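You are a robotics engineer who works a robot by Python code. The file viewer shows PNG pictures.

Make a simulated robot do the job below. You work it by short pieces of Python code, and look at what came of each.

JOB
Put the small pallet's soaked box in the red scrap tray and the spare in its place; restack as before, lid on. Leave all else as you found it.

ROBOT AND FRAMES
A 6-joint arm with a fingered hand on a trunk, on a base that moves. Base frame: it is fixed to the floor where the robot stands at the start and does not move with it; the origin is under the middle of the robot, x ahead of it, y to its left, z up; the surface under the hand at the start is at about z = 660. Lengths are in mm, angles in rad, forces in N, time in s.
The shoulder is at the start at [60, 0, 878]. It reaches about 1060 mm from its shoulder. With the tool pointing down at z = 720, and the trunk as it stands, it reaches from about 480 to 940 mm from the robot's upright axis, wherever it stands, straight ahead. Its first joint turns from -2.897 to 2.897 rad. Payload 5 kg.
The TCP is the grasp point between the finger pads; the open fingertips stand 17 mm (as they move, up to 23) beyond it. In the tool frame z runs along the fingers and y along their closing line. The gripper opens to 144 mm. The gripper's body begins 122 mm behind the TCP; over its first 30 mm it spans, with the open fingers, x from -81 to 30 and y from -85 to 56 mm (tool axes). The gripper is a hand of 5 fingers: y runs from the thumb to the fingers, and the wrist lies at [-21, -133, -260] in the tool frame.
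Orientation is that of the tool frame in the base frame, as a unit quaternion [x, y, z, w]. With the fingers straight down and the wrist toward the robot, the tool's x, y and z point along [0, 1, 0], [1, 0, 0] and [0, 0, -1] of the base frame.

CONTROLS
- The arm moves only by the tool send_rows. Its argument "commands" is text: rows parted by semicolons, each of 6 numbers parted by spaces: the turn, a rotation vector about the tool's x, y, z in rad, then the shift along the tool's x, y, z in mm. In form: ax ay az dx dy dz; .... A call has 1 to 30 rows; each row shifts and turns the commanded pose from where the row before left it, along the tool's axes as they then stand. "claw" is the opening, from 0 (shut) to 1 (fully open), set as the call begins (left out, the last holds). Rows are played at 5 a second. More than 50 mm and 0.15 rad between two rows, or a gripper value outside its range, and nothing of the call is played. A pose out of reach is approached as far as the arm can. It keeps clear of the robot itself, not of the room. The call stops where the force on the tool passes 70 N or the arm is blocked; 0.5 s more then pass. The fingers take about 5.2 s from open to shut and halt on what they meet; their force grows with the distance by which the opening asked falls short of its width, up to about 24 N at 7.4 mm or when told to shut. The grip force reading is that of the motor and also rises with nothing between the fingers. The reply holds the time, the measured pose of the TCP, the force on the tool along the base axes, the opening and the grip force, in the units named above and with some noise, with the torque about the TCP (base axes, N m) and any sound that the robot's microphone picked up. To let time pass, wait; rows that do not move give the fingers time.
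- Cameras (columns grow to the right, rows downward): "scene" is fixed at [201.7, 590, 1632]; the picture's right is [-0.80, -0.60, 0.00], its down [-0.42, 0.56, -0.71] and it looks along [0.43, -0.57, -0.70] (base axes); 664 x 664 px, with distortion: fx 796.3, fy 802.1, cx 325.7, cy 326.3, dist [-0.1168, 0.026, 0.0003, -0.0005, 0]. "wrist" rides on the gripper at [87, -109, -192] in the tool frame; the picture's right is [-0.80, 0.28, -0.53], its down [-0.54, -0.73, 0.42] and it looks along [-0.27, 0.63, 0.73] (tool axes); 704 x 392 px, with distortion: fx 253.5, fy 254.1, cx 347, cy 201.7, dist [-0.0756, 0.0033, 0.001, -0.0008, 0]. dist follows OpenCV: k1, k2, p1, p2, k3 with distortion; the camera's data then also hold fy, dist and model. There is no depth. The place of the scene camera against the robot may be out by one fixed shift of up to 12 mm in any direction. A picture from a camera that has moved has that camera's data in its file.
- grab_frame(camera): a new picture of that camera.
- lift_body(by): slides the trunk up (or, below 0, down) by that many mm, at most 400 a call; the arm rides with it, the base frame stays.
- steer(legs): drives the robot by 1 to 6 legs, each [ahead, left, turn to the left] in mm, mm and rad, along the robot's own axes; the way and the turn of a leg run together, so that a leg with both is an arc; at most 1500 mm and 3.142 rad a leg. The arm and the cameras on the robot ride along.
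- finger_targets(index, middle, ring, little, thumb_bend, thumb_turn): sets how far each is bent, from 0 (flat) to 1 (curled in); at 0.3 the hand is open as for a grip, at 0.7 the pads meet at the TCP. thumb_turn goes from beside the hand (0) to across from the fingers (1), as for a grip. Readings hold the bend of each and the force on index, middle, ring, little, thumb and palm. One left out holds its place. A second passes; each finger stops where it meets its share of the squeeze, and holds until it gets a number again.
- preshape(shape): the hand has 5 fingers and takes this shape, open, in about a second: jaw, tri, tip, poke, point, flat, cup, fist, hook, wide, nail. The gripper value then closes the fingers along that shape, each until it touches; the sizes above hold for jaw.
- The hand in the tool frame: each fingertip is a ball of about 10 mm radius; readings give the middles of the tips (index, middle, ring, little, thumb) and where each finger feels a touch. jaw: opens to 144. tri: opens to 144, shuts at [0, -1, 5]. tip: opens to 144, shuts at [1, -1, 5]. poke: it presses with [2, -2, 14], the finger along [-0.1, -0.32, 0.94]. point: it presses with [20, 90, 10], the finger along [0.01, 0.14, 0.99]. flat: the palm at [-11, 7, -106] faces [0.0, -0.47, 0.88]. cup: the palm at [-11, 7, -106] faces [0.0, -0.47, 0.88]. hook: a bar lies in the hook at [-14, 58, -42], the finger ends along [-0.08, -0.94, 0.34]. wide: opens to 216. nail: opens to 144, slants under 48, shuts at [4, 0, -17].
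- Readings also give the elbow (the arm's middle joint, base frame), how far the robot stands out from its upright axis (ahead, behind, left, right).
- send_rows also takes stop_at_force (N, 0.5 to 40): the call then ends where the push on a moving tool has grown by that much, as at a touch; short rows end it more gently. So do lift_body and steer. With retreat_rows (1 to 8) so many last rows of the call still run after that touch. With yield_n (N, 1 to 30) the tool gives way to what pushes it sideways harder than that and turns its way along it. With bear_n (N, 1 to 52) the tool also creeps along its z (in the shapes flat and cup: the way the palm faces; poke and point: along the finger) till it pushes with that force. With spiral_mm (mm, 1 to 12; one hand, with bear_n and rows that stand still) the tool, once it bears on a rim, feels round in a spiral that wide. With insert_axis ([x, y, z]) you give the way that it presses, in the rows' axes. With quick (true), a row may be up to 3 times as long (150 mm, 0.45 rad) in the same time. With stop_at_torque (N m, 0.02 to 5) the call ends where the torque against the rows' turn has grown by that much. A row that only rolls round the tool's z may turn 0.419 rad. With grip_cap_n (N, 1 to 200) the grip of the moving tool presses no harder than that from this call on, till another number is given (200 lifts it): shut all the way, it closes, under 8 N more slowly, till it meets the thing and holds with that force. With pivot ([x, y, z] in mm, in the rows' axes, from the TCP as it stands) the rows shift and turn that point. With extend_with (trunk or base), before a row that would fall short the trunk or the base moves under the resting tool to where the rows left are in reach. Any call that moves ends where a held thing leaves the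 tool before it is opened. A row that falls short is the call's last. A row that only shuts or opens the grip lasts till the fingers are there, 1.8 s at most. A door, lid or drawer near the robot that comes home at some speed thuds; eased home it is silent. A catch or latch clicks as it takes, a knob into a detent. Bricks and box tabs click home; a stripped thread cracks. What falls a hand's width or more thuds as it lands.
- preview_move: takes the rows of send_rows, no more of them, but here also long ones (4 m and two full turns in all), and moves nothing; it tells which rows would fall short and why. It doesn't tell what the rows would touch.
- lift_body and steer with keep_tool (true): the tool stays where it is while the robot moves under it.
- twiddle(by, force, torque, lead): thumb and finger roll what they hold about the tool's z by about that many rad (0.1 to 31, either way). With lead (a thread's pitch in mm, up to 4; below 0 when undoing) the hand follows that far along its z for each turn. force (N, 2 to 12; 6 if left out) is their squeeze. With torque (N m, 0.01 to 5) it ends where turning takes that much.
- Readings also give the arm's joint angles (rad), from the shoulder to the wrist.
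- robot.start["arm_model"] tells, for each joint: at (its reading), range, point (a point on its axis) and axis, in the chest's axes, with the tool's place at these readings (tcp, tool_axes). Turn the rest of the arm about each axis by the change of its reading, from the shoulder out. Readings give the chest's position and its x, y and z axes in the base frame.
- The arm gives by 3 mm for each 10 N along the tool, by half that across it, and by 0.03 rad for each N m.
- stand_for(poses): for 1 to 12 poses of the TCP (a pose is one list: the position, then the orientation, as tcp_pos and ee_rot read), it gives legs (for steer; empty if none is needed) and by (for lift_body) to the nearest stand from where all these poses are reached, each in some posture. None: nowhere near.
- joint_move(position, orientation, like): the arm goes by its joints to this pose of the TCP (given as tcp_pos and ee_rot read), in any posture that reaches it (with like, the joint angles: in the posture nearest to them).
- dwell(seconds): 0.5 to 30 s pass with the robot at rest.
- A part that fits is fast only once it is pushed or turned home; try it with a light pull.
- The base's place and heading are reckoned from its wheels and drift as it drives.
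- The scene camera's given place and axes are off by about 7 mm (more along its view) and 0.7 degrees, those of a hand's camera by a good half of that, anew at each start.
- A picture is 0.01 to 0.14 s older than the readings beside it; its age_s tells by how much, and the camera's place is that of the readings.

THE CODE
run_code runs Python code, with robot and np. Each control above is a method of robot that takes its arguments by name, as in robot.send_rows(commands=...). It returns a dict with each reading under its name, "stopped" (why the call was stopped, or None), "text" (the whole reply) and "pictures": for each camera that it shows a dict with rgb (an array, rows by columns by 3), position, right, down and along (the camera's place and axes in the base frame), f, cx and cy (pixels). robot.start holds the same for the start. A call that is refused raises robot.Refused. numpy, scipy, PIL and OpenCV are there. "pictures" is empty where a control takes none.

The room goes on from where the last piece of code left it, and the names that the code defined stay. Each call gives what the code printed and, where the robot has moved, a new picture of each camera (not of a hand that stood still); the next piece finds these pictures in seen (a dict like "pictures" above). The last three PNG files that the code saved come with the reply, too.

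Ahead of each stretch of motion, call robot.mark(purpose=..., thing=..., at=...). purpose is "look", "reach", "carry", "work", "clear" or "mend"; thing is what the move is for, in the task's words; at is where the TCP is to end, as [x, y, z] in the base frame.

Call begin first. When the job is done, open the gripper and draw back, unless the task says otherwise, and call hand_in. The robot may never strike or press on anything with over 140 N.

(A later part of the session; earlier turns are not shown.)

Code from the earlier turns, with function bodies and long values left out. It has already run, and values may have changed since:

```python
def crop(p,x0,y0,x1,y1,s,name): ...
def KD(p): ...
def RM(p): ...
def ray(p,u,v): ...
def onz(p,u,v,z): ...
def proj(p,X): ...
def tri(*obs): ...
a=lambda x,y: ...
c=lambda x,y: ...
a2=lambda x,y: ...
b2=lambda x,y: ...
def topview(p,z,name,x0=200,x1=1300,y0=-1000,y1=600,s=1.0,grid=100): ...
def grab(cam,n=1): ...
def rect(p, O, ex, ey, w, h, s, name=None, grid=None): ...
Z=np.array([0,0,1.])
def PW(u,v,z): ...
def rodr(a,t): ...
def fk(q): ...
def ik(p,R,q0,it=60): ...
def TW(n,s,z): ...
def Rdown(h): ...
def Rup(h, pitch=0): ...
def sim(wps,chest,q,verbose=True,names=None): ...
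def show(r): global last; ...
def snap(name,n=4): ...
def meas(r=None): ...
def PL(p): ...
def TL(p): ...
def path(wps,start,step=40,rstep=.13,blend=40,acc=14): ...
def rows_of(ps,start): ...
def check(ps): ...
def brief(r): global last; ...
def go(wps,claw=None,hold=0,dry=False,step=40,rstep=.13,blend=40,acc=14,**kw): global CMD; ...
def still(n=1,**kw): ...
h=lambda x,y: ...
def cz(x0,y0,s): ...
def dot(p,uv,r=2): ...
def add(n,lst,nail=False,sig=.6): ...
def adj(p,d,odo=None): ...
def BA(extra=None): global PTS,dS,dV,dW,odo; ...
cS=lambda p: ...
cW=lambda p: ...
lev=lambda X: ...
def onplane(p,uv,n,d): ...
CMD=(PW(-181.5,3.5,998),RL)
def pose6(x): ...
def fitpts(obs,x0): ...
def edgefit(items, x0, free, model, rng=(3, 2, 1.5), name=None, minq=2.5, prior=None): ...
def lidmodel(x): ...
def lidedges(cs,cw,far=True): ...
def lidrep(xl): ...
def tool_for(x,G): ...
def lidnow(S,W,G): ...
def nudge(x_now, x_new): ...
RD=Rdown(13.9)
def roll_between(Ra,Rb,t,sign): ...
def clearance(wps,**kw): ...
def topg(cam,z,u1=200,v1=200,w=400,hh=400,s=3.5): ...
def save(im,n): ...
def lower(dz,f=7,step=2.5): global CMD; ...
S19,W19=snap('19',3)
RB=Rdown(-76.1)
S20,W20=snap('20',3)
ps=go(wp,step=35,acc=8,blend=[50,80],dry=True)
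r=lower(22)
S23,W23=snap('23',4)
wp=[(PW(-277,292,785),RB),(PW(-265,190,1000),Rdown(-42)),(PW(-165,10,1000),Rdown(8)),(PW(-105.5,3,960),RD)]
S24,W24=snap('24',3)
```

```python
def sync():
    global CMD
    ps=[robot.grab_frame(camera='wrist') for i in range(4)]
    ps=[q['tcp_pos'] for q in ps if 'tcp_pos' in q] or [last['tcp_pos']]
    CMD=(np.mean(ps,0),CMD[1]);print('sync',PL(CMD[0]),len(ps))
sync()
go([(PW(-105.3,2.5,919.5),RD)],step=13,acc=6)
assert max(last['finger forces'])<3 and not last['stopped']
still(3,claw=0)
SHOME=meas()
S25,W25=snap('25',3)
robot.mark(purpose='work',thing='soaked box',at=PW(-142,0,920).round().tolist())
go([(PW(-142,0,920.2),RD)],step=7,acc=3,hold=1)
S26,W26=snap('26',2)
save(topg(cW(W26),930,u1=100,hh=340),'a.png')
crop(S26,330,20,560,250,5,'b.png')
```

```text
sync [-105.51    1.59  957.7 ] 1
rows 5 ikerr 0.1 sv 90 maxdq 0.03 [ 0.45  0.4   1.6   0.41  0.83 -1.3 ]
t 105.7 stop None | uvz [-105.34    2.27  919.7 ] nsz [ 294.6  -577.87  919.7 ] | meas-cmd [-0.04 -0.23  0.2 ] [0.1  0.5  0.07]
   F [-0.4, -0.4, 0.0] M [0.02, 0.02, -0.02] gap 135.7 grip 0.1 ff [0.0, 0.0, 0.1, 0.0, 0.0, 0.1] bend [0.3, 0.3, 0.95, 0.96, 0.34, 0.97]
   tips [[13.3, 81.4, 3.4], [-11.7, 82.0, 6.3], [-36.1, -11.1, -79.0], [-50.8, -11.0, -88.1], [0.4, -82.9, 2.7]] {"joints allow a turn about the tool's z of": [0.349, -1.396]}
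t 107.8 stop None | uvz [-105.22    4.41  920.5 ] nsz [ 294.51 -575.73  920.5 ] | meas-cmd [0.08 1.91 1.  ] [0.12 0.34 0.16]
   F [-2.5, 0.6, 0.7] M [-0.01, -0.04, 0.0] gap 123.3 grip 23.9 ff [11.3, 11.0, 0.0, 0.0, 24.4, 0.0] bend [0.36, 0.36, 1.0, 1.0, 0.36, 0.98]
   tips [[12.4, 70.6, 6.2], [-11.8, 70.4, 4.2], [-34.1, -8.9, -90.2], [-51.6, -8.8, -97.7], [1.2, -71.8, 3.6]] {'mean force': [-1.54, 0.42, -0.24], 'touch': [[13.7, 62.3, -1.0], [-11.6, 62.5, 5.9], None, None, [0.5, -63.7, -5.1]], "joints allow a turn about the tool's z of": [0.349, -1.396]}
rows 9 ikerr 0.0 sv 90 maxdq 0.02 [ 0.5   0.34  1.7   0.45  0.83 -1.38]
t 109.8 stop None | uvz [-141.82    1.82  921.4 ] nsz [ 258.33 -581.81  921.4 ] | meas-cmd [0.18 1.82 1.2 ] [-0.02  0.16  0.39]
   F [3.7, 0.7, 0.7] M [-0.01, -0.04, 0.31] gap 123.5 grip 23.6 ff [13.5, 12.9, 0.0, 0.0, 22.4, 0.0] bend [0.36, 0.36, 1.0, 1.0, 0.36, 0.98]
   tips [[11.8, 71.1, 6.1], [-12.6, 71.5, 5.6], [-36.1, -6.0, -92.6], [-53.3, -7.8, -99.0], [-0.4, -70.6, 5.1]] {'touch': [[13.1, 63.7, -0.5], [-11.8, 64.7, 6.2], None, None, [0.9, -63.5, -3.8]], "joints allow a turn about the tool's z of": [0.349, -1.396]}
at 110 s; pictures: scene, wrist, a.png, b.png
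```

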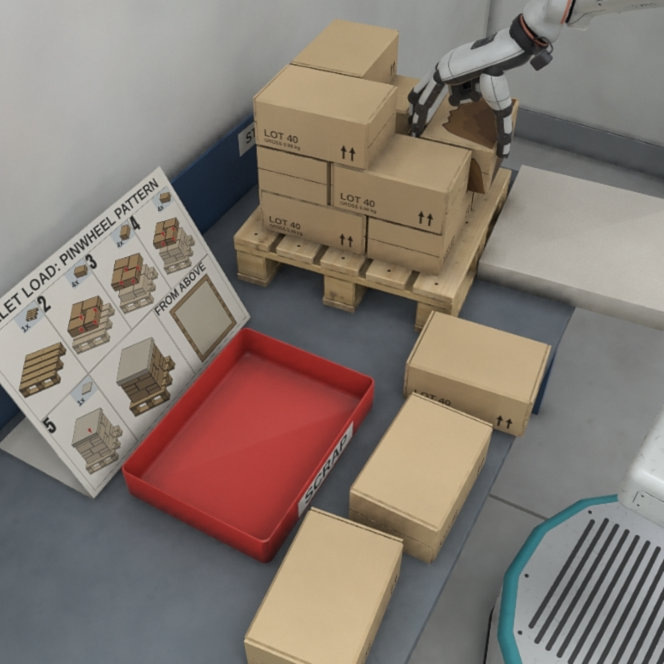

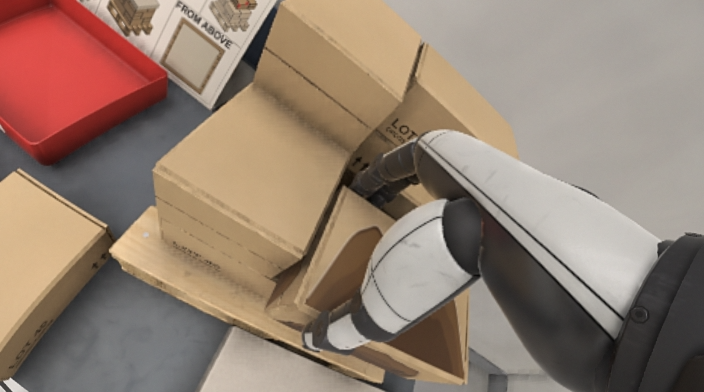

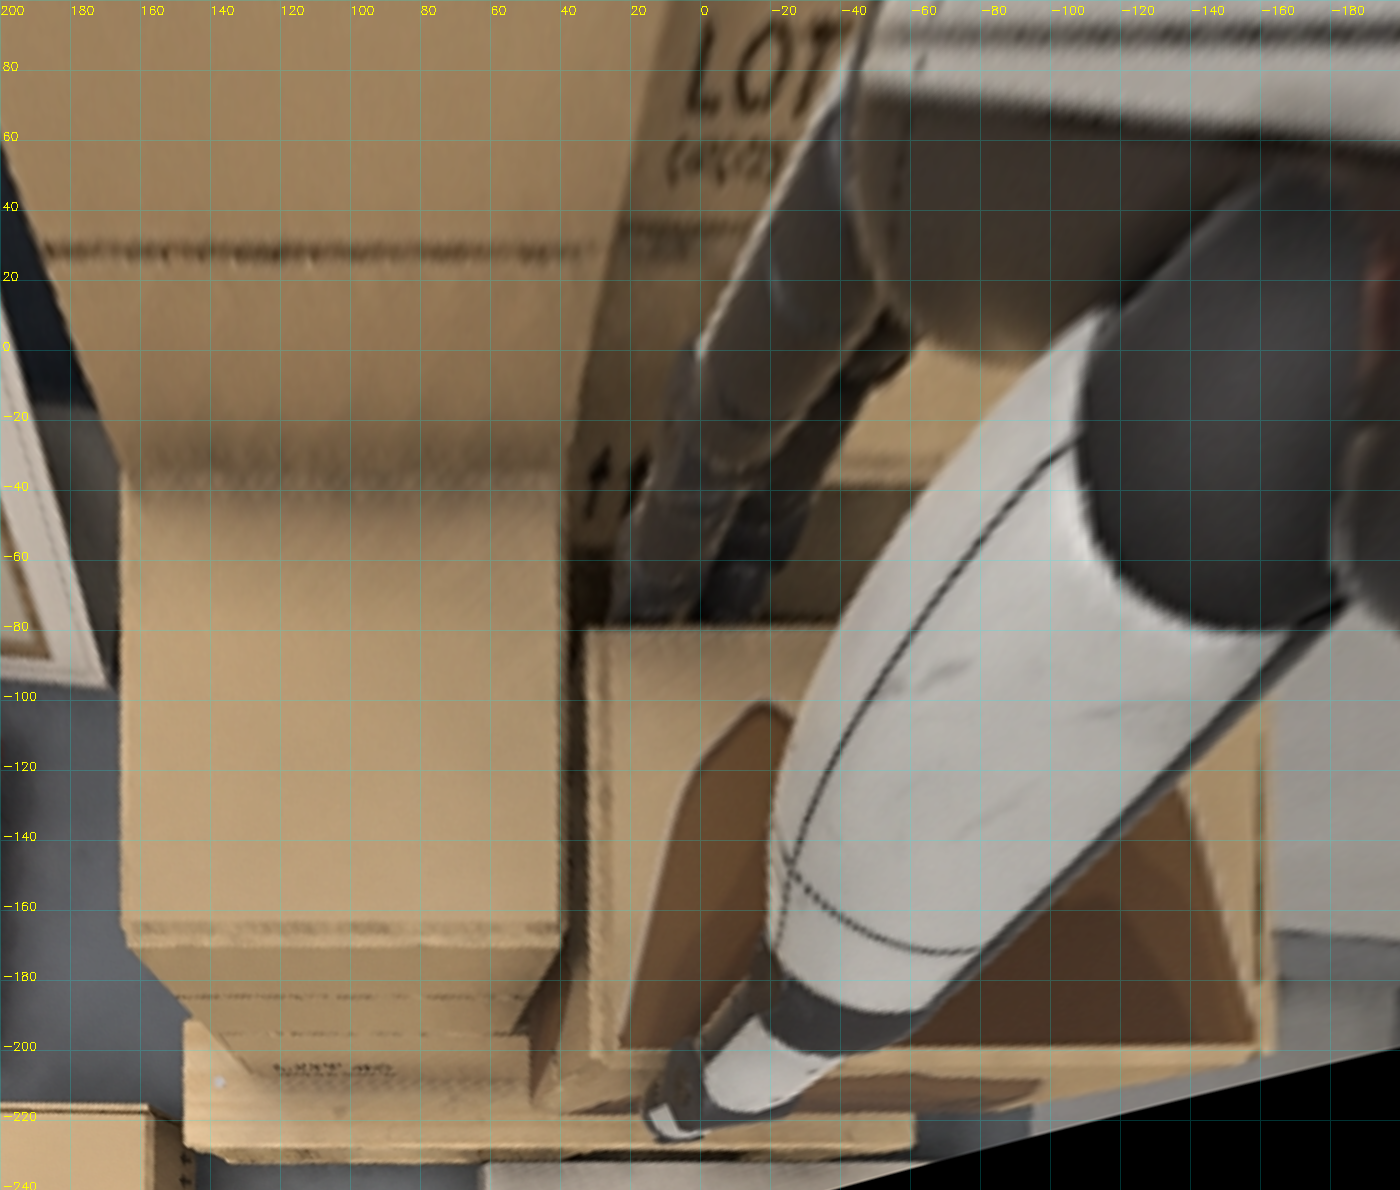

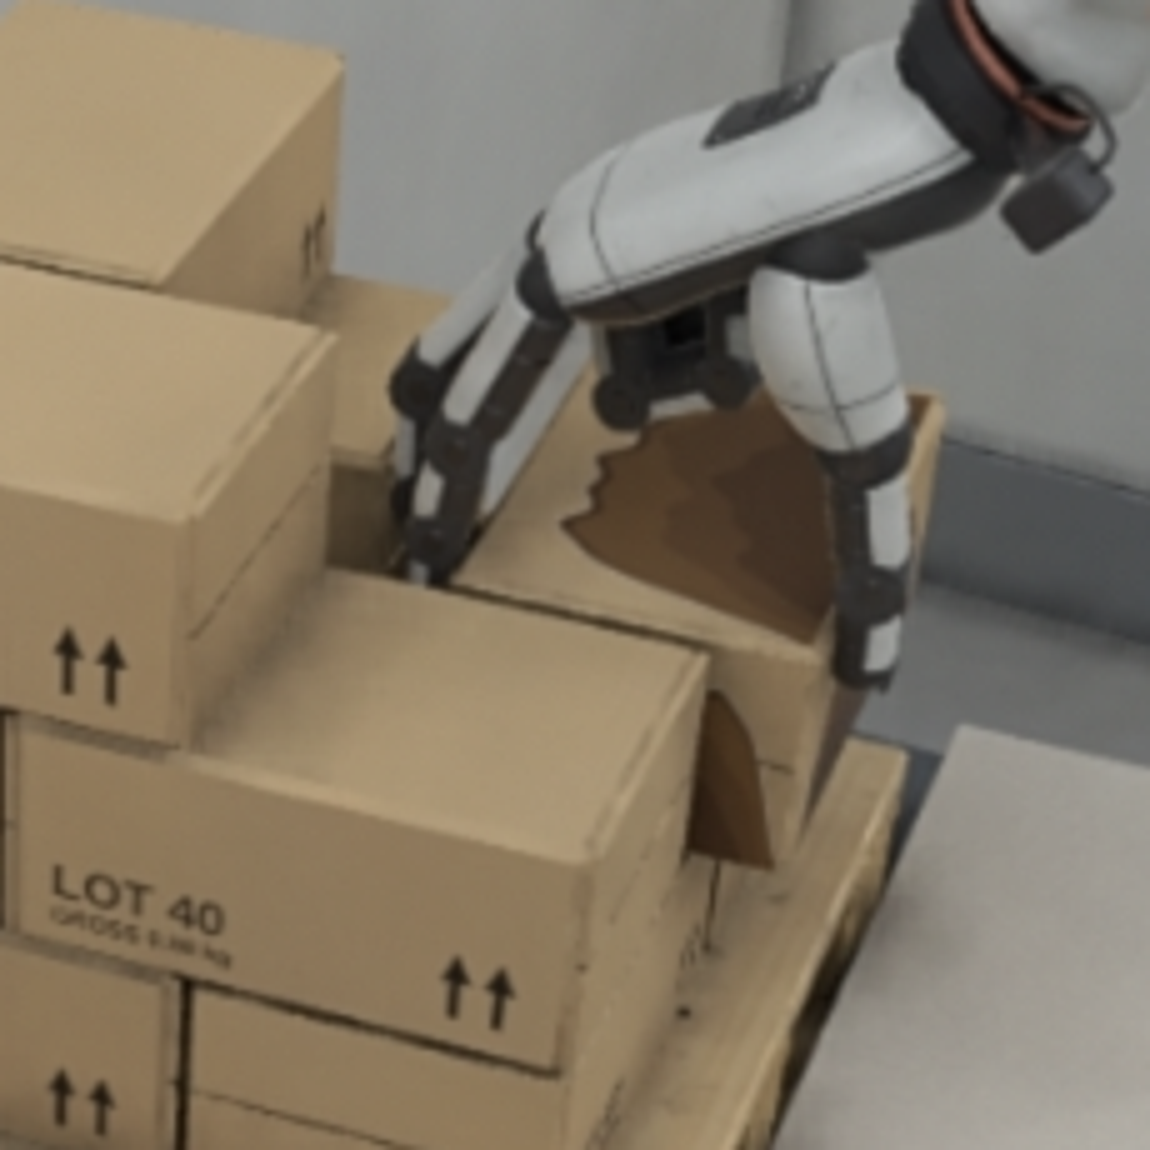

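```python
robot.mark(purpose='reach',thing='soaked box',at=PW(-142,-66,919).round().tolist())
still(2,claw=1)
go([(PW(-141.8,-66,918),RD)],step=16,acc=7)
assert max(last['finger forces'])<3 and not last['stopped']
still(3,claw=0)
SOUT=meas()
S27,W27=snap('27',3)
cs=cS(S23)
TR=[onz(cs,*a2(*q),717) for q in[(1093,315),(585,112),(90,675),(660,966)]];print([TL(q) for q in TR]);TC=np.mean(TR,0);print(TC,PL(TC))
robot.mark(purpose='carry',thing='soaked box',at=[round(TC[0]),round(TC[1]),738])
go([(PW(-145,-69,934),RD)],step=5,acc=3,hold=2)
wp=[(PW(-170,-70,1040),RD),(PW(-190,330,1040),Rdown(8.4)),(np.array([TC[0]-12,TC[1],880]),Rdown(4)),(np.array([TC[0]-12,TC[1],752]),Rdown(4))]
ps=go(wp,step=42,acc=9,blend=[25,100,50],dry=True)
print(np.array([PL(p) for p,R in ps]).round())
```

```text
t 111.8 stop None | uvz [-141.67    1.17  921.2 ] nsz [ 258.54 -582.45  921.2 ] | meas-cmd [0.33 1.17 1.  ] [ 0.    0.   -0.09]
   F [0.0, 0.9, 1.9] M [0.06, -0.13, 0.01] gap 142.2 grip 0.2 ff [1.8, 0.0, 0.1, 0.1, 0.0, 0.1] bend [0.3, 0.3, 0.95, 0.96, 0.3, 0.97]
   tips [[12.7, 81.7, 5.0], [-13.0, 81.3, 5.4], [-35.4, -10.0, -79.1], [-52.6, -12.5, -87.6], [-0.7, -82.9, 2.9]] {'mean force': [1.68, 1.15, 0.8], 'touch': [[12.8, 65.2, -9.6], None, None, None, None], "joints allow a turn about the tool's z of": [0.349, -1.396]}
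rows 7 ikerr 0.1 sv 92 maxdq 0.04 [ 0.58  0.46  1.52  0.41  0.94 -1.45]
t 113.7 stop None | uvz [-143.65  -64.69  917.4 ] nsz [ 262.88 -648.19  917.4 ] | meas-cmd [-1.85  1.31 -0.6 ] [ 0.12  0.34 -0.09]
   F [0.9, 0.6, 0.0] M [0.0, -0.01, 0.01] gap 141.6 grip 0.1 ff [0.9, 0.1, 0.0, 0.0, 0.0, 0.1] bend [0.3, 0.3, 0.95, 0.96, 0.3, 0.97]
   tips [[12.0, 82.1, 4.2], [-13.0, 81.3, 5.4], [-35.4, -10.0, -79.1], [-50.6, -12.2, -87.4], [-0.7, -82.9, 2.9]] {'touch': [[12.9, 67.1, -13.3], None, None, None, None], "joints allow a turn about the tool's z of": [0.524, -1.222]}
t 115.6 stop None | uvz [-143.35  -65.17  917.9 ] nsz [ 263.22 -648.64  917.9 ] | meas-cmd [-1.55  0.83 -0.1 ] [ 0.07  0.09 -0.09]
   F [0.2, 1.1, 1.8] M [0.04, -0.09, 0.0] gap 128.6 grip 24.2 ff [12.3, 11.0, 0.0, 0.0, 23.7, 0.1] bend [0.33, 0.35, 1.0, 1.0, 0.35, 0.98]
   tips [[12.6, 75.8, 6.7], [-12.3, 71.9, 5.2], [-34.2, -9.1, -90.7], [-52.7, -9.1, -99.4], [-0.1, -70.8, 4.8]] {'mean force': [1.08, 0.65, 1.28], 'touch': [[12.7, 65.4, -11.9], [-12.1, 65.6, 7.0], None, None, [1.0, -62.0, -7.9]], "joints allow a turn about the tool's z of": [0.524, -1.222]}
[array([ 224.77, -206.09,  717.  ]), array([ 453.46, -204.86,  717.  ]), array([454.08, 110.28, 717.  ]), array([221.99, 109.51, 717.  ])]
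[724.77  58.72 717.  ] [-10.75 525.7  717.  ]
rows 7 ikerr 0.0 sv 95 maxdq 0.01 [ 0.59  0.45  1.5   0.38  0.97 -1.44]
t 117.1 stop None | uvz [-147.22  -69.16  933.9 ] nsz [ 259.75 -652.98  933.9 ] | meas-cmd [-2.22 -0.16 -0.1 ] [ 0.1   0.5  -0.09]
   F [0.3, 0.7, -10.4] M [-0.01, 0.03, 0.01] gap 129.5 grip 24.0 ff [10.6, 11.1, 0.0, 0.0, 22.7, 0.0] bend [0.33, 0.35, 1.0, 1.0, 0.35, 0.98]
   tips [[12.8, 75.8, 6.2], [-12.3, 71.9, 5.2], [-34.7, -6.1, -93.3], [-53.0, -7.1, -100.2], [-0.8, -70.6, 4.8]] {'mean force': [-0.25, -0.29, -9.43], 'touch': [[12.7, 66.3, -11.2], [-11.5, 65.9, 6.5], None, None, [0.2, -61.4, -6.7]], "joints allow a turn about the tool's z of": [0.524, -1.222]}
rows 27 ikerr 0.1 sv 46 maxdq 0.19 [-0.59  0.6   1.75 -1.11  0.43  1.3 ]
every row is in reach
fingertips at the last pose, as now bent (base frame): [[788.0, 78.0, 747.0], [786.0, 53.0, 747.0], [709.0, 24.0, 846.0], [710.0, 6.0, 853.0], [643.0, 55.0, 748.0]]
[[-146.  -69.  940.]
 [-150.  -69.  955.]
 [-155.  -69.  978.]
 [-163.  -70. 1010.]
 [-170.  -57. 1038.]
 [-173.  -18. 1040.]
 [-175.   23. 1040.]
 [-177.   65. 1040.]
 [-179.  106. 1040.]
 [-181.  147. 1040.]
 [-183.  189. 1040.]
 [-185.  230. 1040.]
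 [-185.  270. 1038.]
 [-179.  307. 1031.]
 [-168.  341. 1020.]
 [-152.  371. 1004.]
 [-131.  399.  984.]
 [-109.  426.  962.]
 [ -86.  453.  941.]
 [ -63.  480.  919.]
 [ -41.  506.  897.]
 [ -27.  523.  867.]
 [ -22.  529.  830.]
 [ -22.  529.  797.]
 [ -22.  529.  773.]
 [ -22.  529.  758.]
 [ -22.  529.  752.]]
at 117 s; pictures: scene, wrist
```

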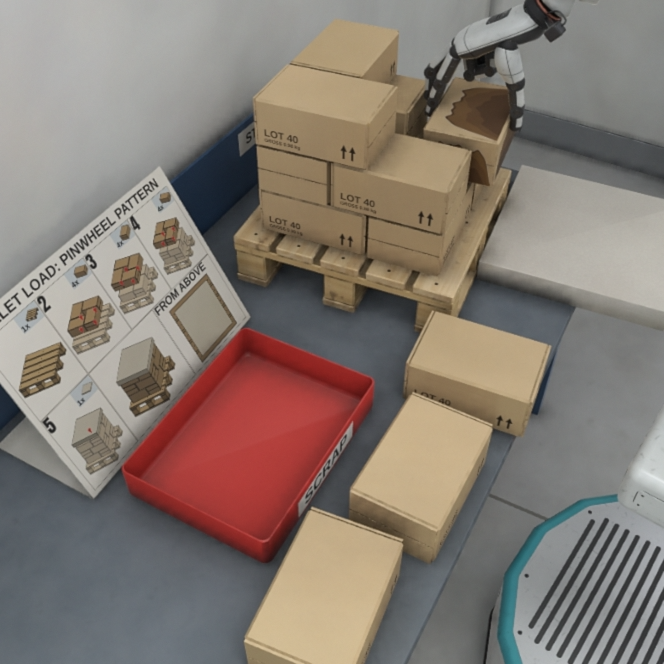

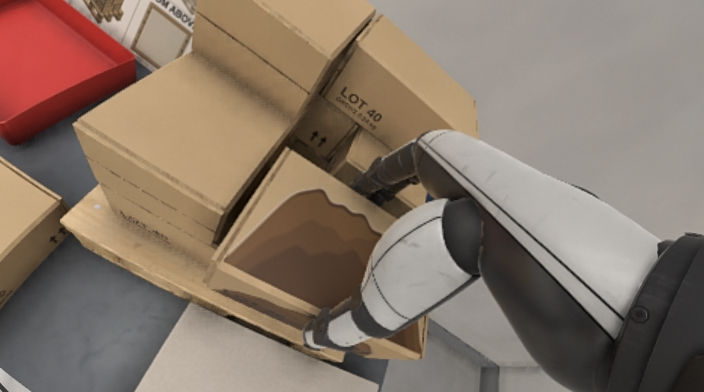

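```python
RT=Rdown(6);PT=np.array([TC[0]-8,TC[1],0])
wp=[(PW(-172,-76,1048),RD),(PW(-190,330,1042),Rdown(8.4)),(PT+880*Z,RT),(PT+752*Z,RT)]
go(wp,step=42,acc=9,blend=[30,100,50])
S28,W28=snap('28',2)
crop(S28,100,250,500,664,3,'b.png')
save(topg(cW(W19),745,u1=-80,v1=880,w=500,hh=300,s=2.8),'a.png')
save(topg(cS(S23),745,u1=-80,v1=880,w=500,hh=300,s=2.8),'c.png')
```

```text
rows 28 ikerr 0.1 sv 43 maxdq 0.18 [-0.58  0.61  1.75 -1.08  0.4   1.25]
t 123.7 stop None | uvz [-18.43 529.12 753.9 ] nsz [330.61 -45.11 753.9 ] | meas-cmd [0.09 1.5  1.9 ] [-0.09  0.08 -0.16]
   F [0.4, -0.1, -10.1] M [-0.03, -0.01, -0.02] gap 129.7 grip 24.3 ff [11.6, 11.5, 0.0, 0.1, 23.4, 0.0] bend [0.33, 0.35, 1.0, 1.0, 0.35, 0.98]
   tips [[11.5, 76.0, 6.2], [-12.3, 71.9, 5.2], [-34.7, -6.1, -93.3], [-53.0, -7.1, -100.2], [-0.8, -70.6, 4.8]] {'touch': [[13.3, 64.9, -10.5], [-11.7, 65.4, 5.7], None, None, [0.9, -62.0, -5.8]], "joints allow a turn about the tool's z of": [1.92, -0.175]}
at 124 s; pictures: scene, wrist, b.png, a.png, c.png
```

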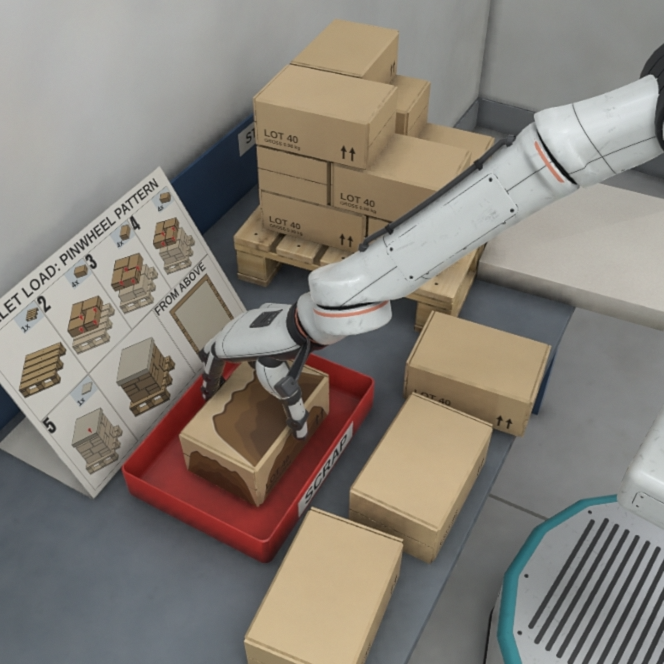

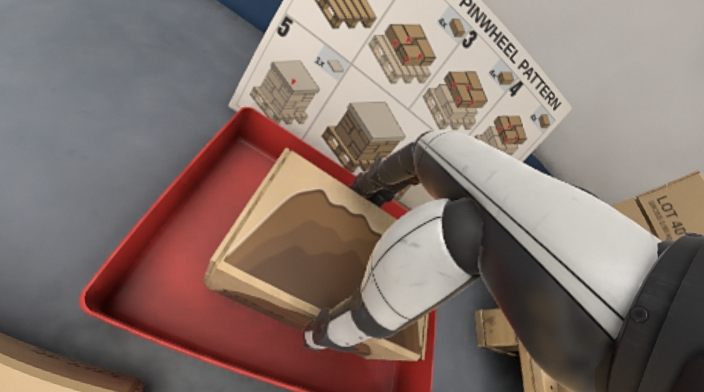

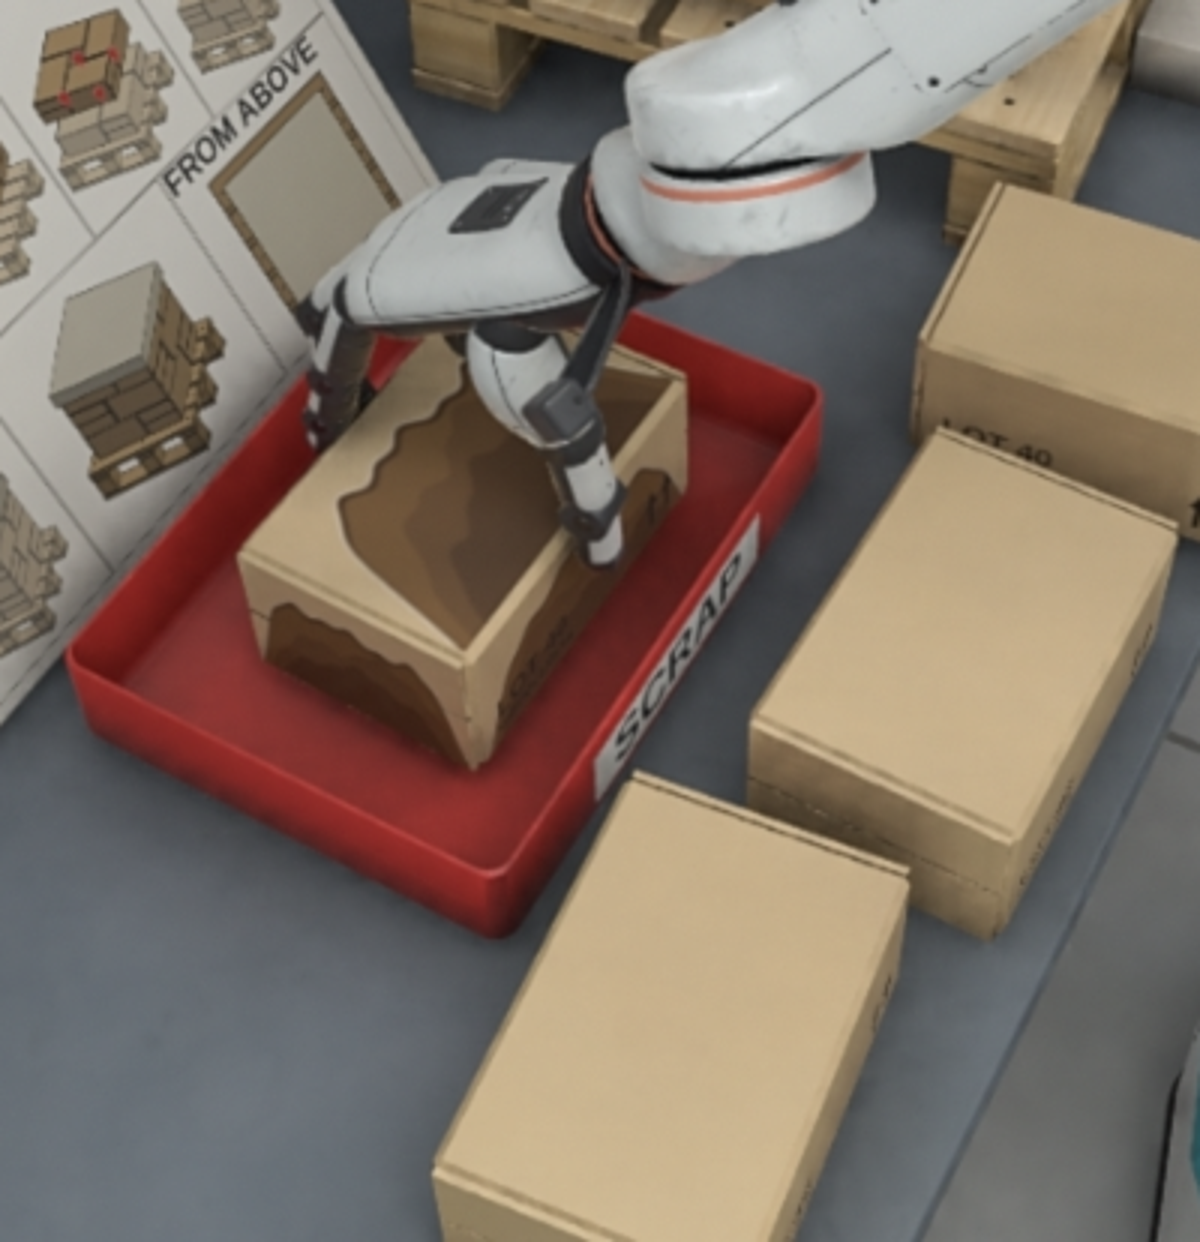

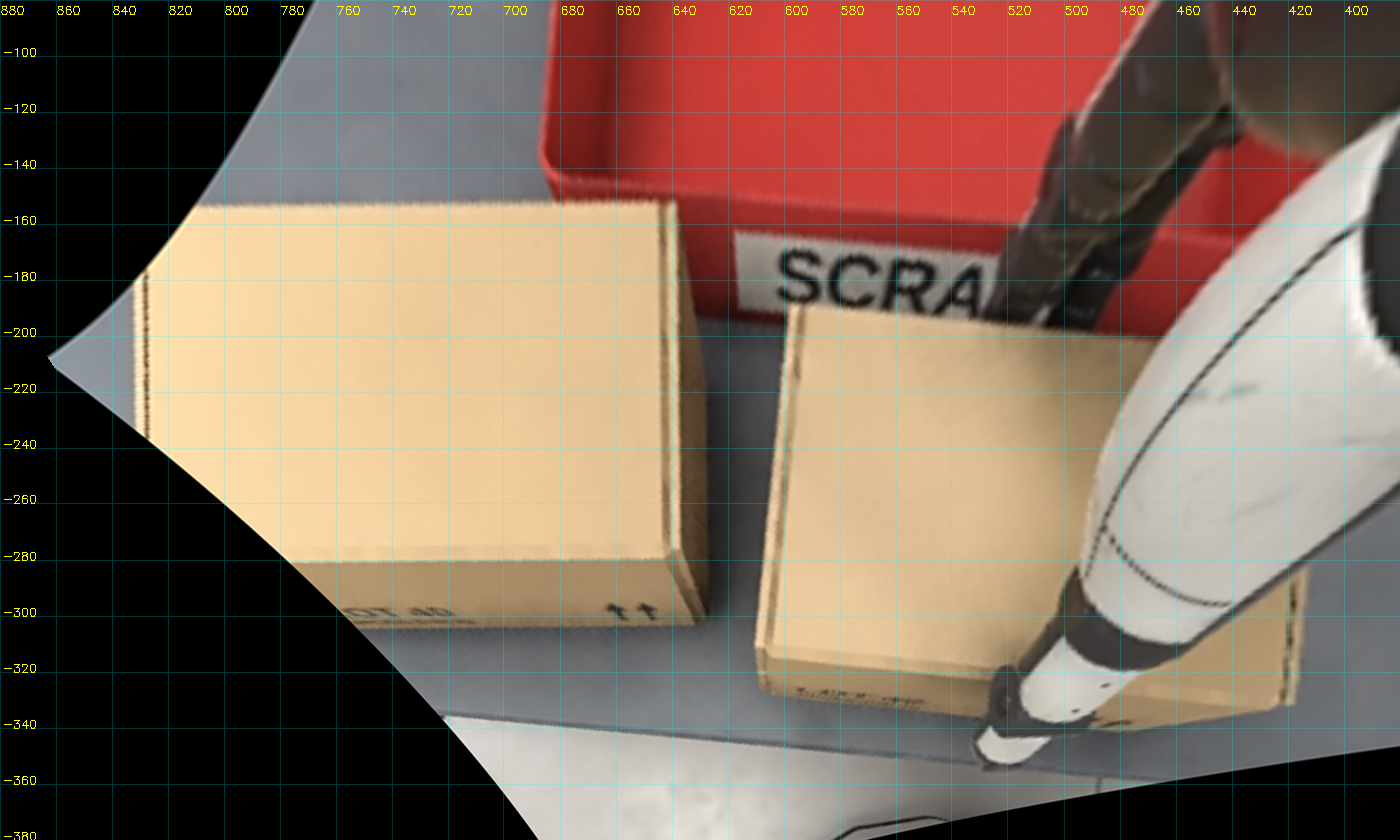

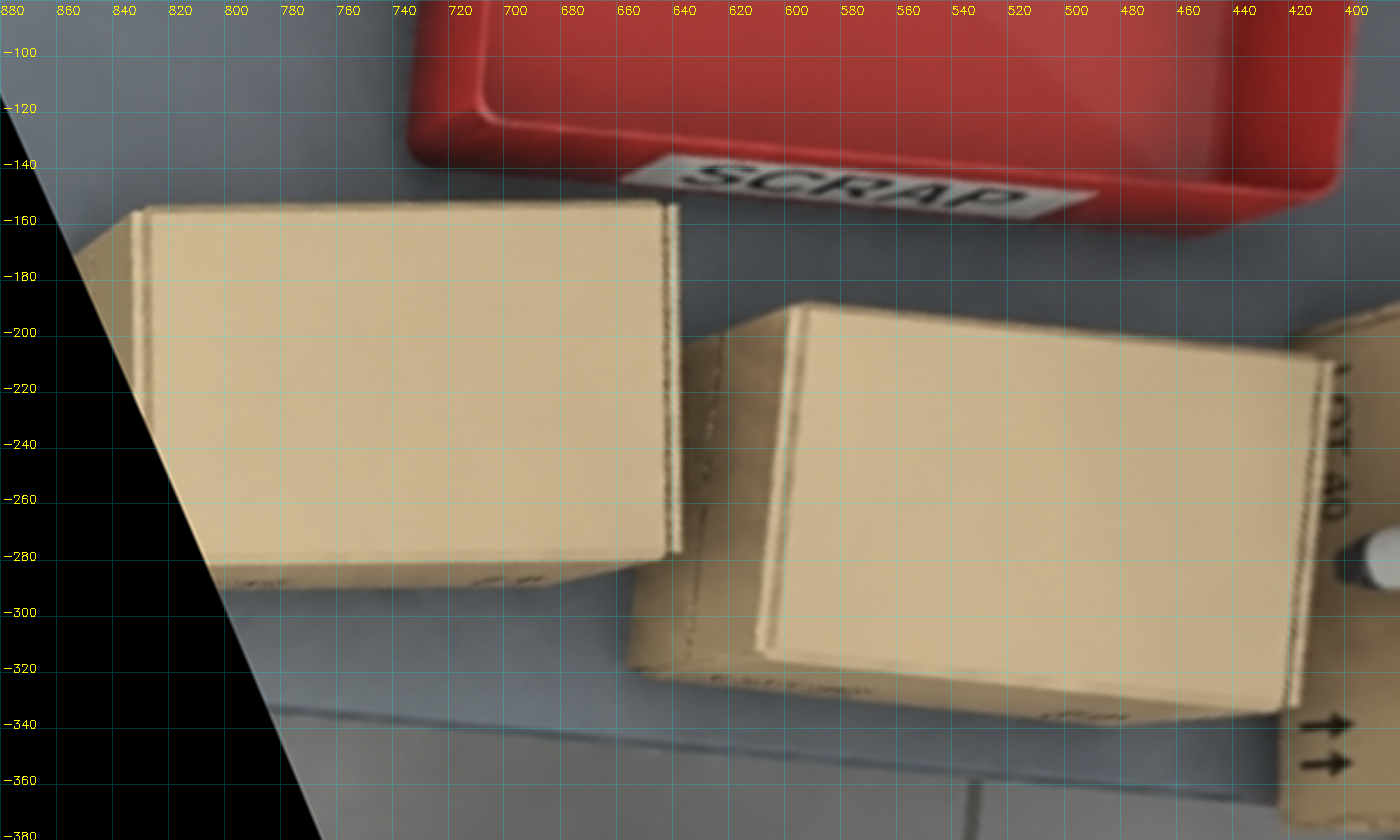

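```python
r=lower(26)
assert r['stopped']
robot.mark(purpose='clear',thing='soaked box',at=(CMD[0]+55*Z).round().tolist())
still(2,claw=1)
CMD=(meas()[0],CMD[1])
RS=Rdown(14.5)
robot.mark(purpose='reach',thing='spare',at=PW(-215.5,735,735).round().tolist())
p0=CMD[0].copy();p0[2]=805
go([(p0,RT),(PW(-215.5,735,810),RS),(PW(-215.5,735,770),RS)],step=35,acc=11,blend=[30,30])
S29,W29=snap('29',2)
save(topg(cW(W29),745,u1=-80,v1=880,w=300,hh=260,s=3.5),'a.png')
```

```text
rows 11 ikerr 0.1 sv 38 maxdq 0.02 [-0.58  0.65  1.75 -1.19  0.36  1.38]
t 126.1 stop stopped in row 10: the force on the tool changed by as much as was asked; the commanded pose now lies on the row's line, as far along as the tool got | uvz [-16.81 529.44 738.7 ] nsz [332.19 -44.64 738.7 ] | meas-cmd [ 1.71  1.82 12.7 ] [ 0.    0.   -0.16]
   F [-1.2, -0.5, -7.2] M [0.04, -0.05, -0.01] gap 128.4 grip 23.8 ff [10.4, 11.8, 0.0, 0.0, 22.6, 0.0] bend [0.34, 0.35, 1.0, 1.0, 0.35, 0.98]
   tips [[11.9, 75.0, 6.4], [-12.3, 71.9, 5.2], [-34.7, -6.1, -93.3], [-53.0, -7.1, -100.2], [-0.8, -70.6, 4.8]] {'touch': [[13.4, 65.9, -11.2], [-12.3, 66.0, 5.5], None, None, [1.5, -61.2, -6.0]], "joints allow a turn about the tool's z of": [1.92, -0.175], 'stopped in row 10': "the force on the tool changed by as much as was asked; the commanded pose now lies on the row's line, as far along as the tool got"}
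t 131.8 stop None | uvz [-16.78 529.54 739.1 ] nsz [332.21 -44.54 739.1 ] | meas-cmd [1.74 1.92 0.4 ] [-0.08 -0.09 -0.16]
   F [1.5, 1.3, 1.9] M [0.02, -0.1, 0.0] gap 137.8 grip 0.0 ff [2.3, 0.0, 0.0, 0.0, 0.1, 0.1] bend [0.29, 0.3, 0.95, 0.96, 0.33, 0.97]
   tips [[11.0, 82.6, 3.3], [-12.7, 81.3, 4.7], [-34.9, -9.4, -79.0], [-52.2, -11.8, -87.9], [0.9, -82.8, 2.5]] {'mean force': [2.14, 0.59, 1.38], 'touch': [[13.7, 66.6, -11.3], None, None, None, None], "joints allow a turn about the tool's z of": [1.92, -0.175]}
rows 14 ikerr 0.1 sv 42 maxdq 0.10 [-1.09  0.45  1.96 -1.24  0.62  1.59]
t 135.8 stop None | uvz [-217.48  733.83  769.3 ] nsz [112.85 139.58 769.3 ] | meas-cmd [-1.98 -1.17 -0.7 ] [-0.04  0.32  0.04]
   F [-0.2, -0.3, 0.4] M [0.0, -0.01, 0.01] gap 137.1 grip 0.2 ff [0.0, 0.0, 0.1, 0.0, 0.0, 0.0] bend [0.32, 0.3, 0.95, 0.96, 0.33, 0.97]
   tips [[11.3, 75.8, 5.8], [-12.7, 81.3, 4.7], [-34.9, -9.4, -79.0], [-52.2, -11.8, -87.9], [-1.3, -83.1, 2.8]] {"joints allow a turn about the tool's z of": [3.142, -0.524]}
at 137 s; pictures: scene, wrist, a.png
```

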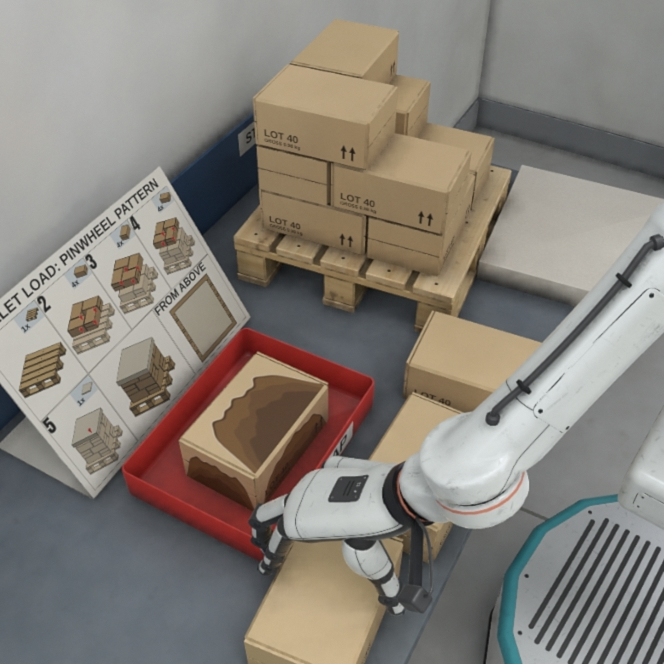

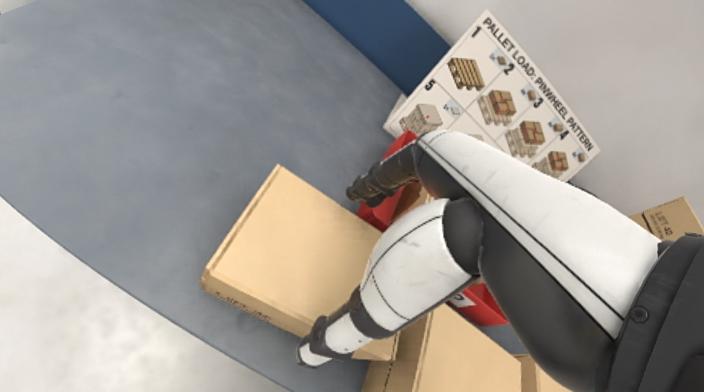

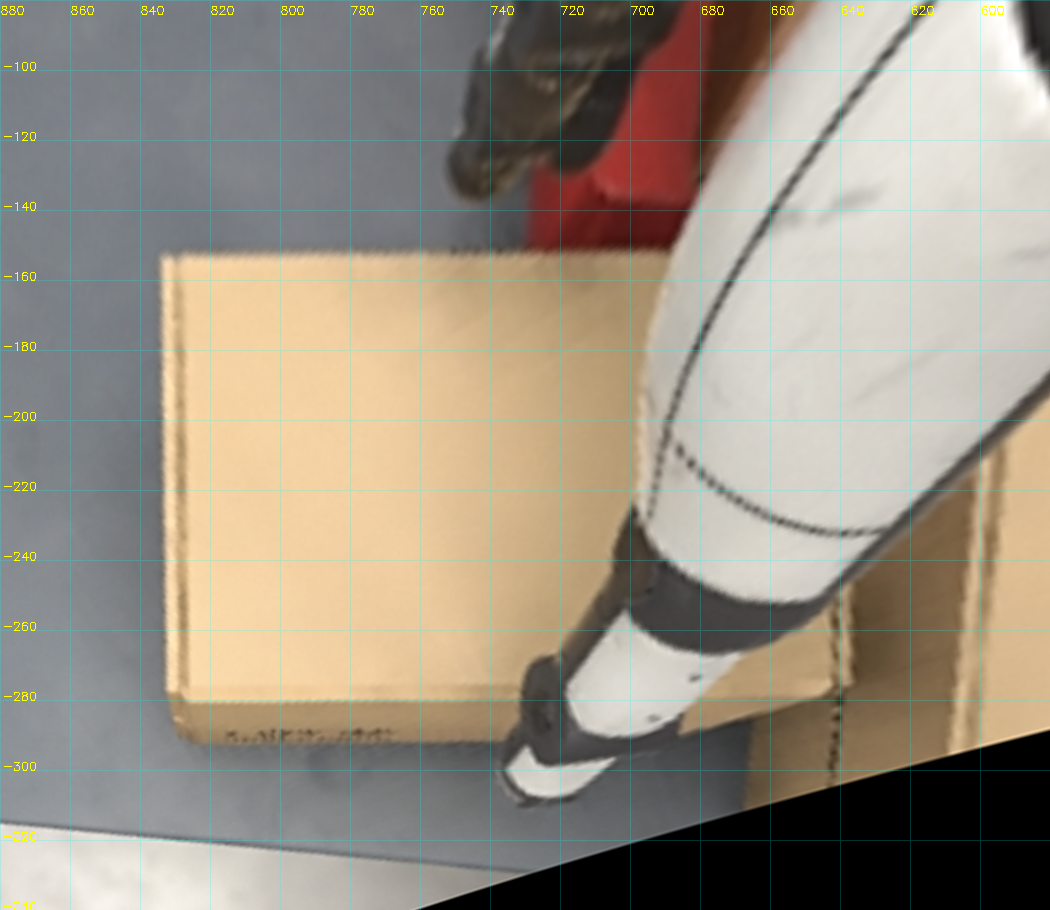

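```python
CMD=(meas()[0],CMD[1])
go([(PW(-214.5,735,755),RS)],step=8,acc=6,claw=1)
print(last['fingertips'][0])
if last['fingertips'][0][1]>79:
    go([(PW(-214.5,735,735),RS)],step=10,acc=6)
    assert max(last['finger forces'])<3 and not last['stopped']
    still(3,claw=0)
```

```text
rows 3 ikerr 0.1 sv 63 maxdq 0.03 [-1.08  0.48  1.96 -1.29  0.6   1.65]
t 140.0 stop None | uvz [-214.09  737.12  755.9 ] nsz [115.91 143.17 755.9 ] | meas-cmd [0.41 2.12 0.9 ] [-0.04  0.32  0.04]
   F [0.1, 0.3, -1.1] M [0.03, 0.05, 0.01] gap 137.1 grip 0.1 ff [0.0, 0.0, 0.1, 0.0, 0.1, 0.0] bend [0.32, 0.3, 0.95, 0.96, 0.33, 0.97]
   tips [[11.3, 75.8, 5.8], [-12.7, 81.3, 4.7], [-34.9, -9.4, -79.0], [-52.2, -11.8, -87.9], [-1.3, -83.1, 2.8]] {"joints allow a turn about the tool's z of": [3.142, -0.524]}
[11.3, 75.8, 5.8]
at 140 s; pictures: scene, wrist
```

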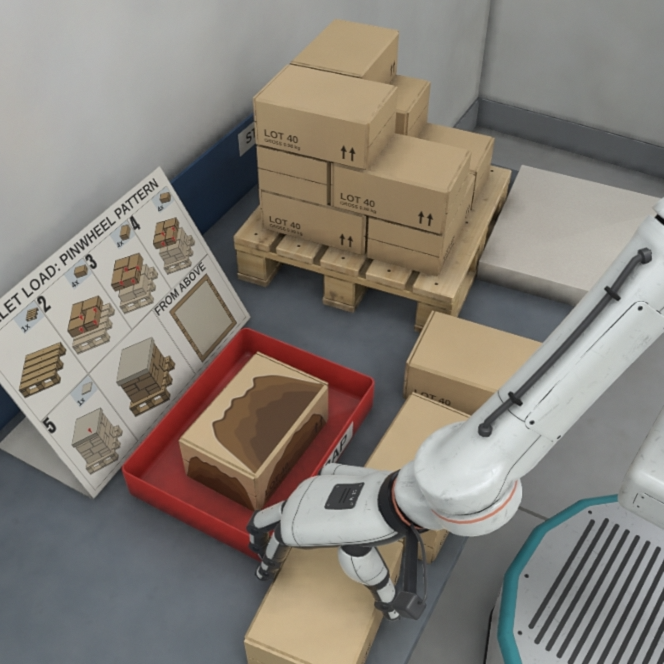

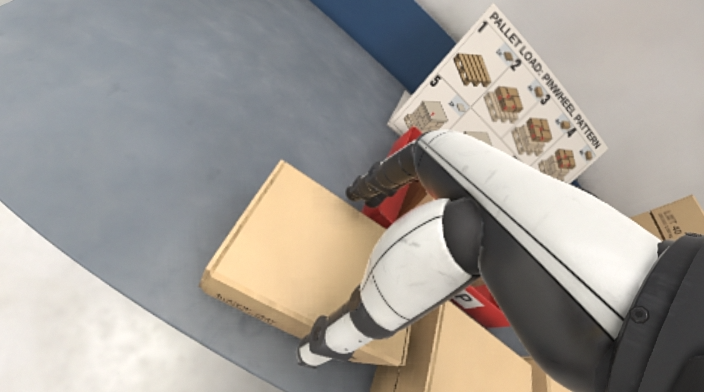

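```python
brief(robot.preshape(shape='tri'))
go([(PW(-214.7,733.5,734.5),RS)],step=9,acc=5)
assert max(last['finger forces'])<3 and not last['stopped']
still(3,claw=0)
S30,W30=snap('30',3)
save(topg(cW(W30),745,u1=-80,v1=880,w=300,hh=260,s=3.5),'a.png')
```

```text
t 143.1 stop None | uvz [-214.41  737.09  756.2 ] nsz [115.6  143.11 756.2 ] | meas-cmd [0.09 2.09 1.2 ] [-0.04  0.32  0.04]
   F [-0.2, -0.6, -0.4] M [-0.01, -0.01, 0.02] gap 137.1 grip 0.1 ff [0.0, 0.1, 0.0, 0.0, 0.0, 0.0] bend [0.32, 0.3, 0.95, 0.96, 0.33, 0.97]
   tips [[11.3, 75.8, 5.8], [-12.7, 81.3, 4.7], [-34.9, -9.4, -79.0], [-52.2, -11.8, -87.9], [-1.3, -83.1, 2.8]] {}
rows 4 ikerr 0.1 sv 60 maxdq 0.03 [-1.08  0.52  1.96 -1.35  0.58  1.74]
t 144.5 stop None | uvz [-211.88  734.41  734.6 ] nsz [118.37 140.68 734.6 ] | meas-cmd [2.82 0.91 0.1 ] [-0.04  0.32  0.04]
   F [0.3, -0.4, -0.2] M [0.01, -0.02, 0.01] gap 135.6 grip 0.0 ff [0.0, 0.1, 0.0, 0.0, 0.1, 0.0] bend [0.3, 0.3, 0.95, 0.96, 0.33, 0.97]
   tips [[12.5, 82.8, 4.4], [-12.7, 81.3, 4.7], [-34.9, -9.4, -79.0], [-52.2, -11.8, -87.9], [0.8, -83.4, 3.5]] {"joints allow a turn about the tool's z of": [3.142, -0.524]}
t 146.7 stop None | uvz [-213.26  735.06  732.4 ] nsz [116.93 141.2  732.4 ] | meas-cmd [ 1.44  1.56 -2.1 ] [0.05 0.25 0.04]
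   F [-1.6, -0.2, 0.4] M [-0.03, -0.11, 0.01] gap 126.9 grip 24.0 ff [11.9, 10.8, 0.0, 0.0, 25.3, 0.0] bend [0.37, 0.37, 1.0, 1.0, 0.33, 0.98]
   tips [[11.5, 69.5, 6.6], [-11.7, 70.4, 5.8], [-35.6, -9.5, -90.3], [-51.9, -8.5, -97.8], [0.1, -75.3, 4.8]] {'mean force': [-1.49, -0.75, 1.33], 'touch': [[12.2, 62.7, 2.4], [-11.9, 62.5, 6.2], None, None, [0.8, -64.1, -11.1]], "joints allow a turn about the tool's z of": [3.142, -0.524]}
at 147 s; pictures: scene, wrist, a.png
```

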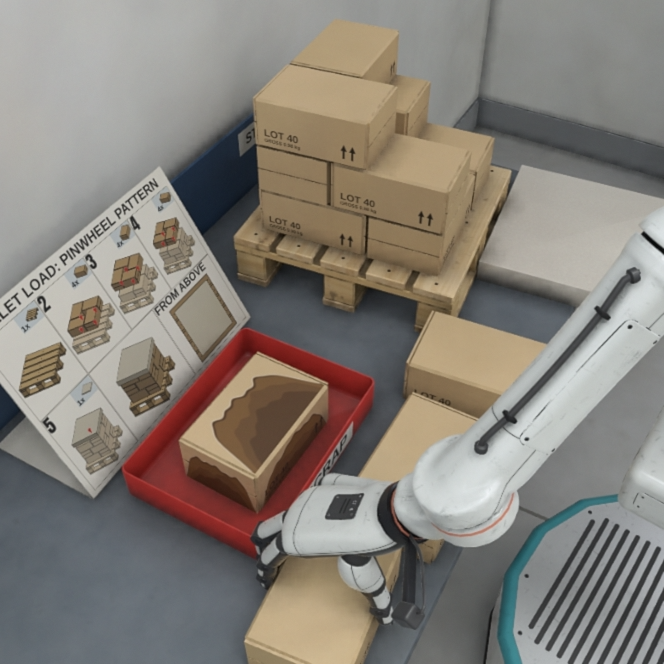

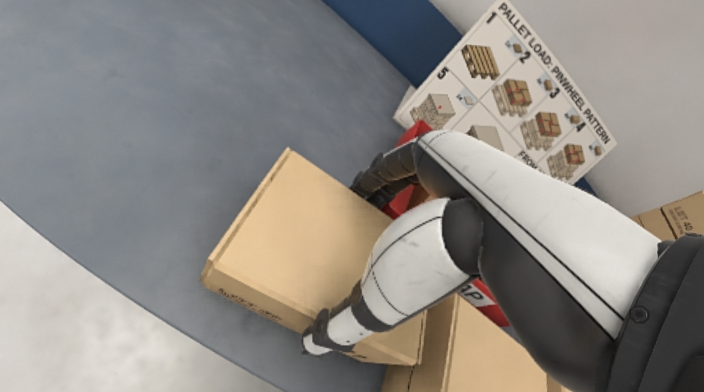

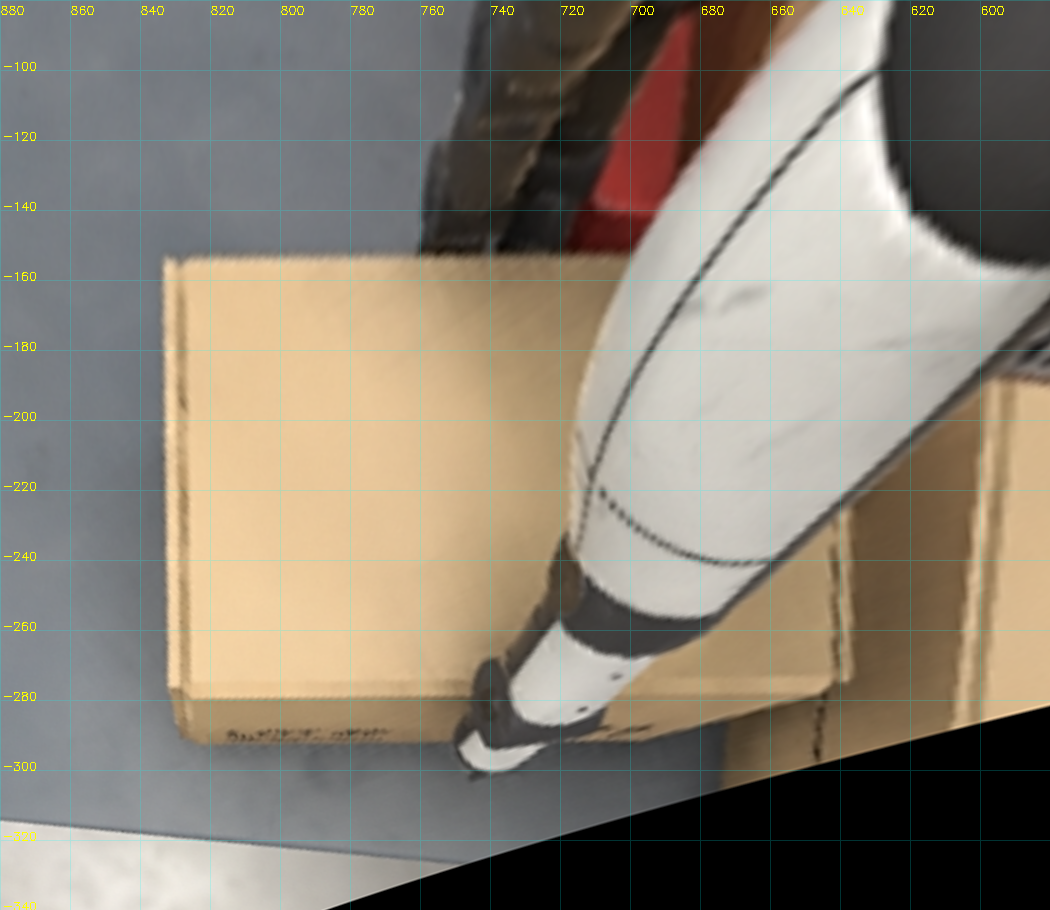

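```python
robot.mark(purpose='carry',thing='spare',at=PW(-141,-66,918).round().tolist())
go([(CMD[0]+16*Z,RS)],step=6,acc=3)
if last['force'][2]<-7.5 and last['finger forces'][4]>18:
    wp=[(PW(-212,730,870),RS),(PW(-190,400,1042),RD),(PW(-170,-76,1046),RD),(PW(-146,-71,934),RD)]
    ps=go(wp,step=43,acc=9,blend=[50,100,30],dry=True)
    print(np.array([PL(p) for p,R in ps]).round().T)
```

```text
rows 5 ikerr 0.0 sv 60 maxdq 0.02 [-1.08  0.49  1.96 -1.3   0.59  1.67]
t 148.2 stop None | uvz [-213.   735.3  750.1] nsz [117.17 141.47 750.1 ] | meas-cmd [ 1.7  1.8 -0.4] [-0.04  0.32  0.04]
   F [0.5, 0.3, -9.9] M [0.02, -0.03, 0.02] gap 127.6 grip 23.9 ff [13.0, 10.9, 0.0, 0.0, 23.1, 0.0] bend [0.36, 0.37, 1.0, 1.0, 0.33, 0.98]
   tips [[11.5, 69.5, 6.6], [-11.7, 70.4, 5.8], [-35.0, -6.2, -93.4], [-53.3, -8.3, -100.6], [0.1, -75.3, 4.8]] {'touch': [[13.0, 62.4, 2.3], [-11.4, 63.7, 5.8], None, None, [0.4, -63.6, -10.4]], "joints allow a turn about the tool's z of": [3.142, -0.524]}
rows 30 ikerr 0.1 sv 63 maxdq 0.18 [ 0.6   0.46  1.49  0.38  0.98 -1.45]
every row is in reach
fingertips at the last pose, as now bent (base frame): [[801.0, -524.0, 926.0], [807.0, -547.0, 926.0], [738.0, -588.0, 1025.0], [741.0, -606.0, 1032.0], [663.0, -570.0, 927.0]]
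[[-215. -214. -214. -213. -212. -210. -207. -205. -202. -200. -197. -195. -192. -190. -188. -186. -184. -183. -181. -179. -177. -176. -174. -172. -169. -162. -155.
  -150. -147. -146.]
 [ 733.  733.  732.  731.  719.  693.  655.  618.  581.  543.  506.  468.  430.  390.  350.  308.  266.  224.  182.  140.   97.   55.   13.  -29.  -66.  -74.  -73.
   -72.  -71.  -71.]
 [ 757.  772.  796.  828.  863.  889.  909.  928.  948.  967.  987. 1006. 1021. 1032. 1040. 1043. 1043. 1043. 1044. 1044. 1045. 1045. 1045. 1046. 1041. 1010.  978.
   955.  940.  934.]]
at 148 s; pictures: scene, wrist
```

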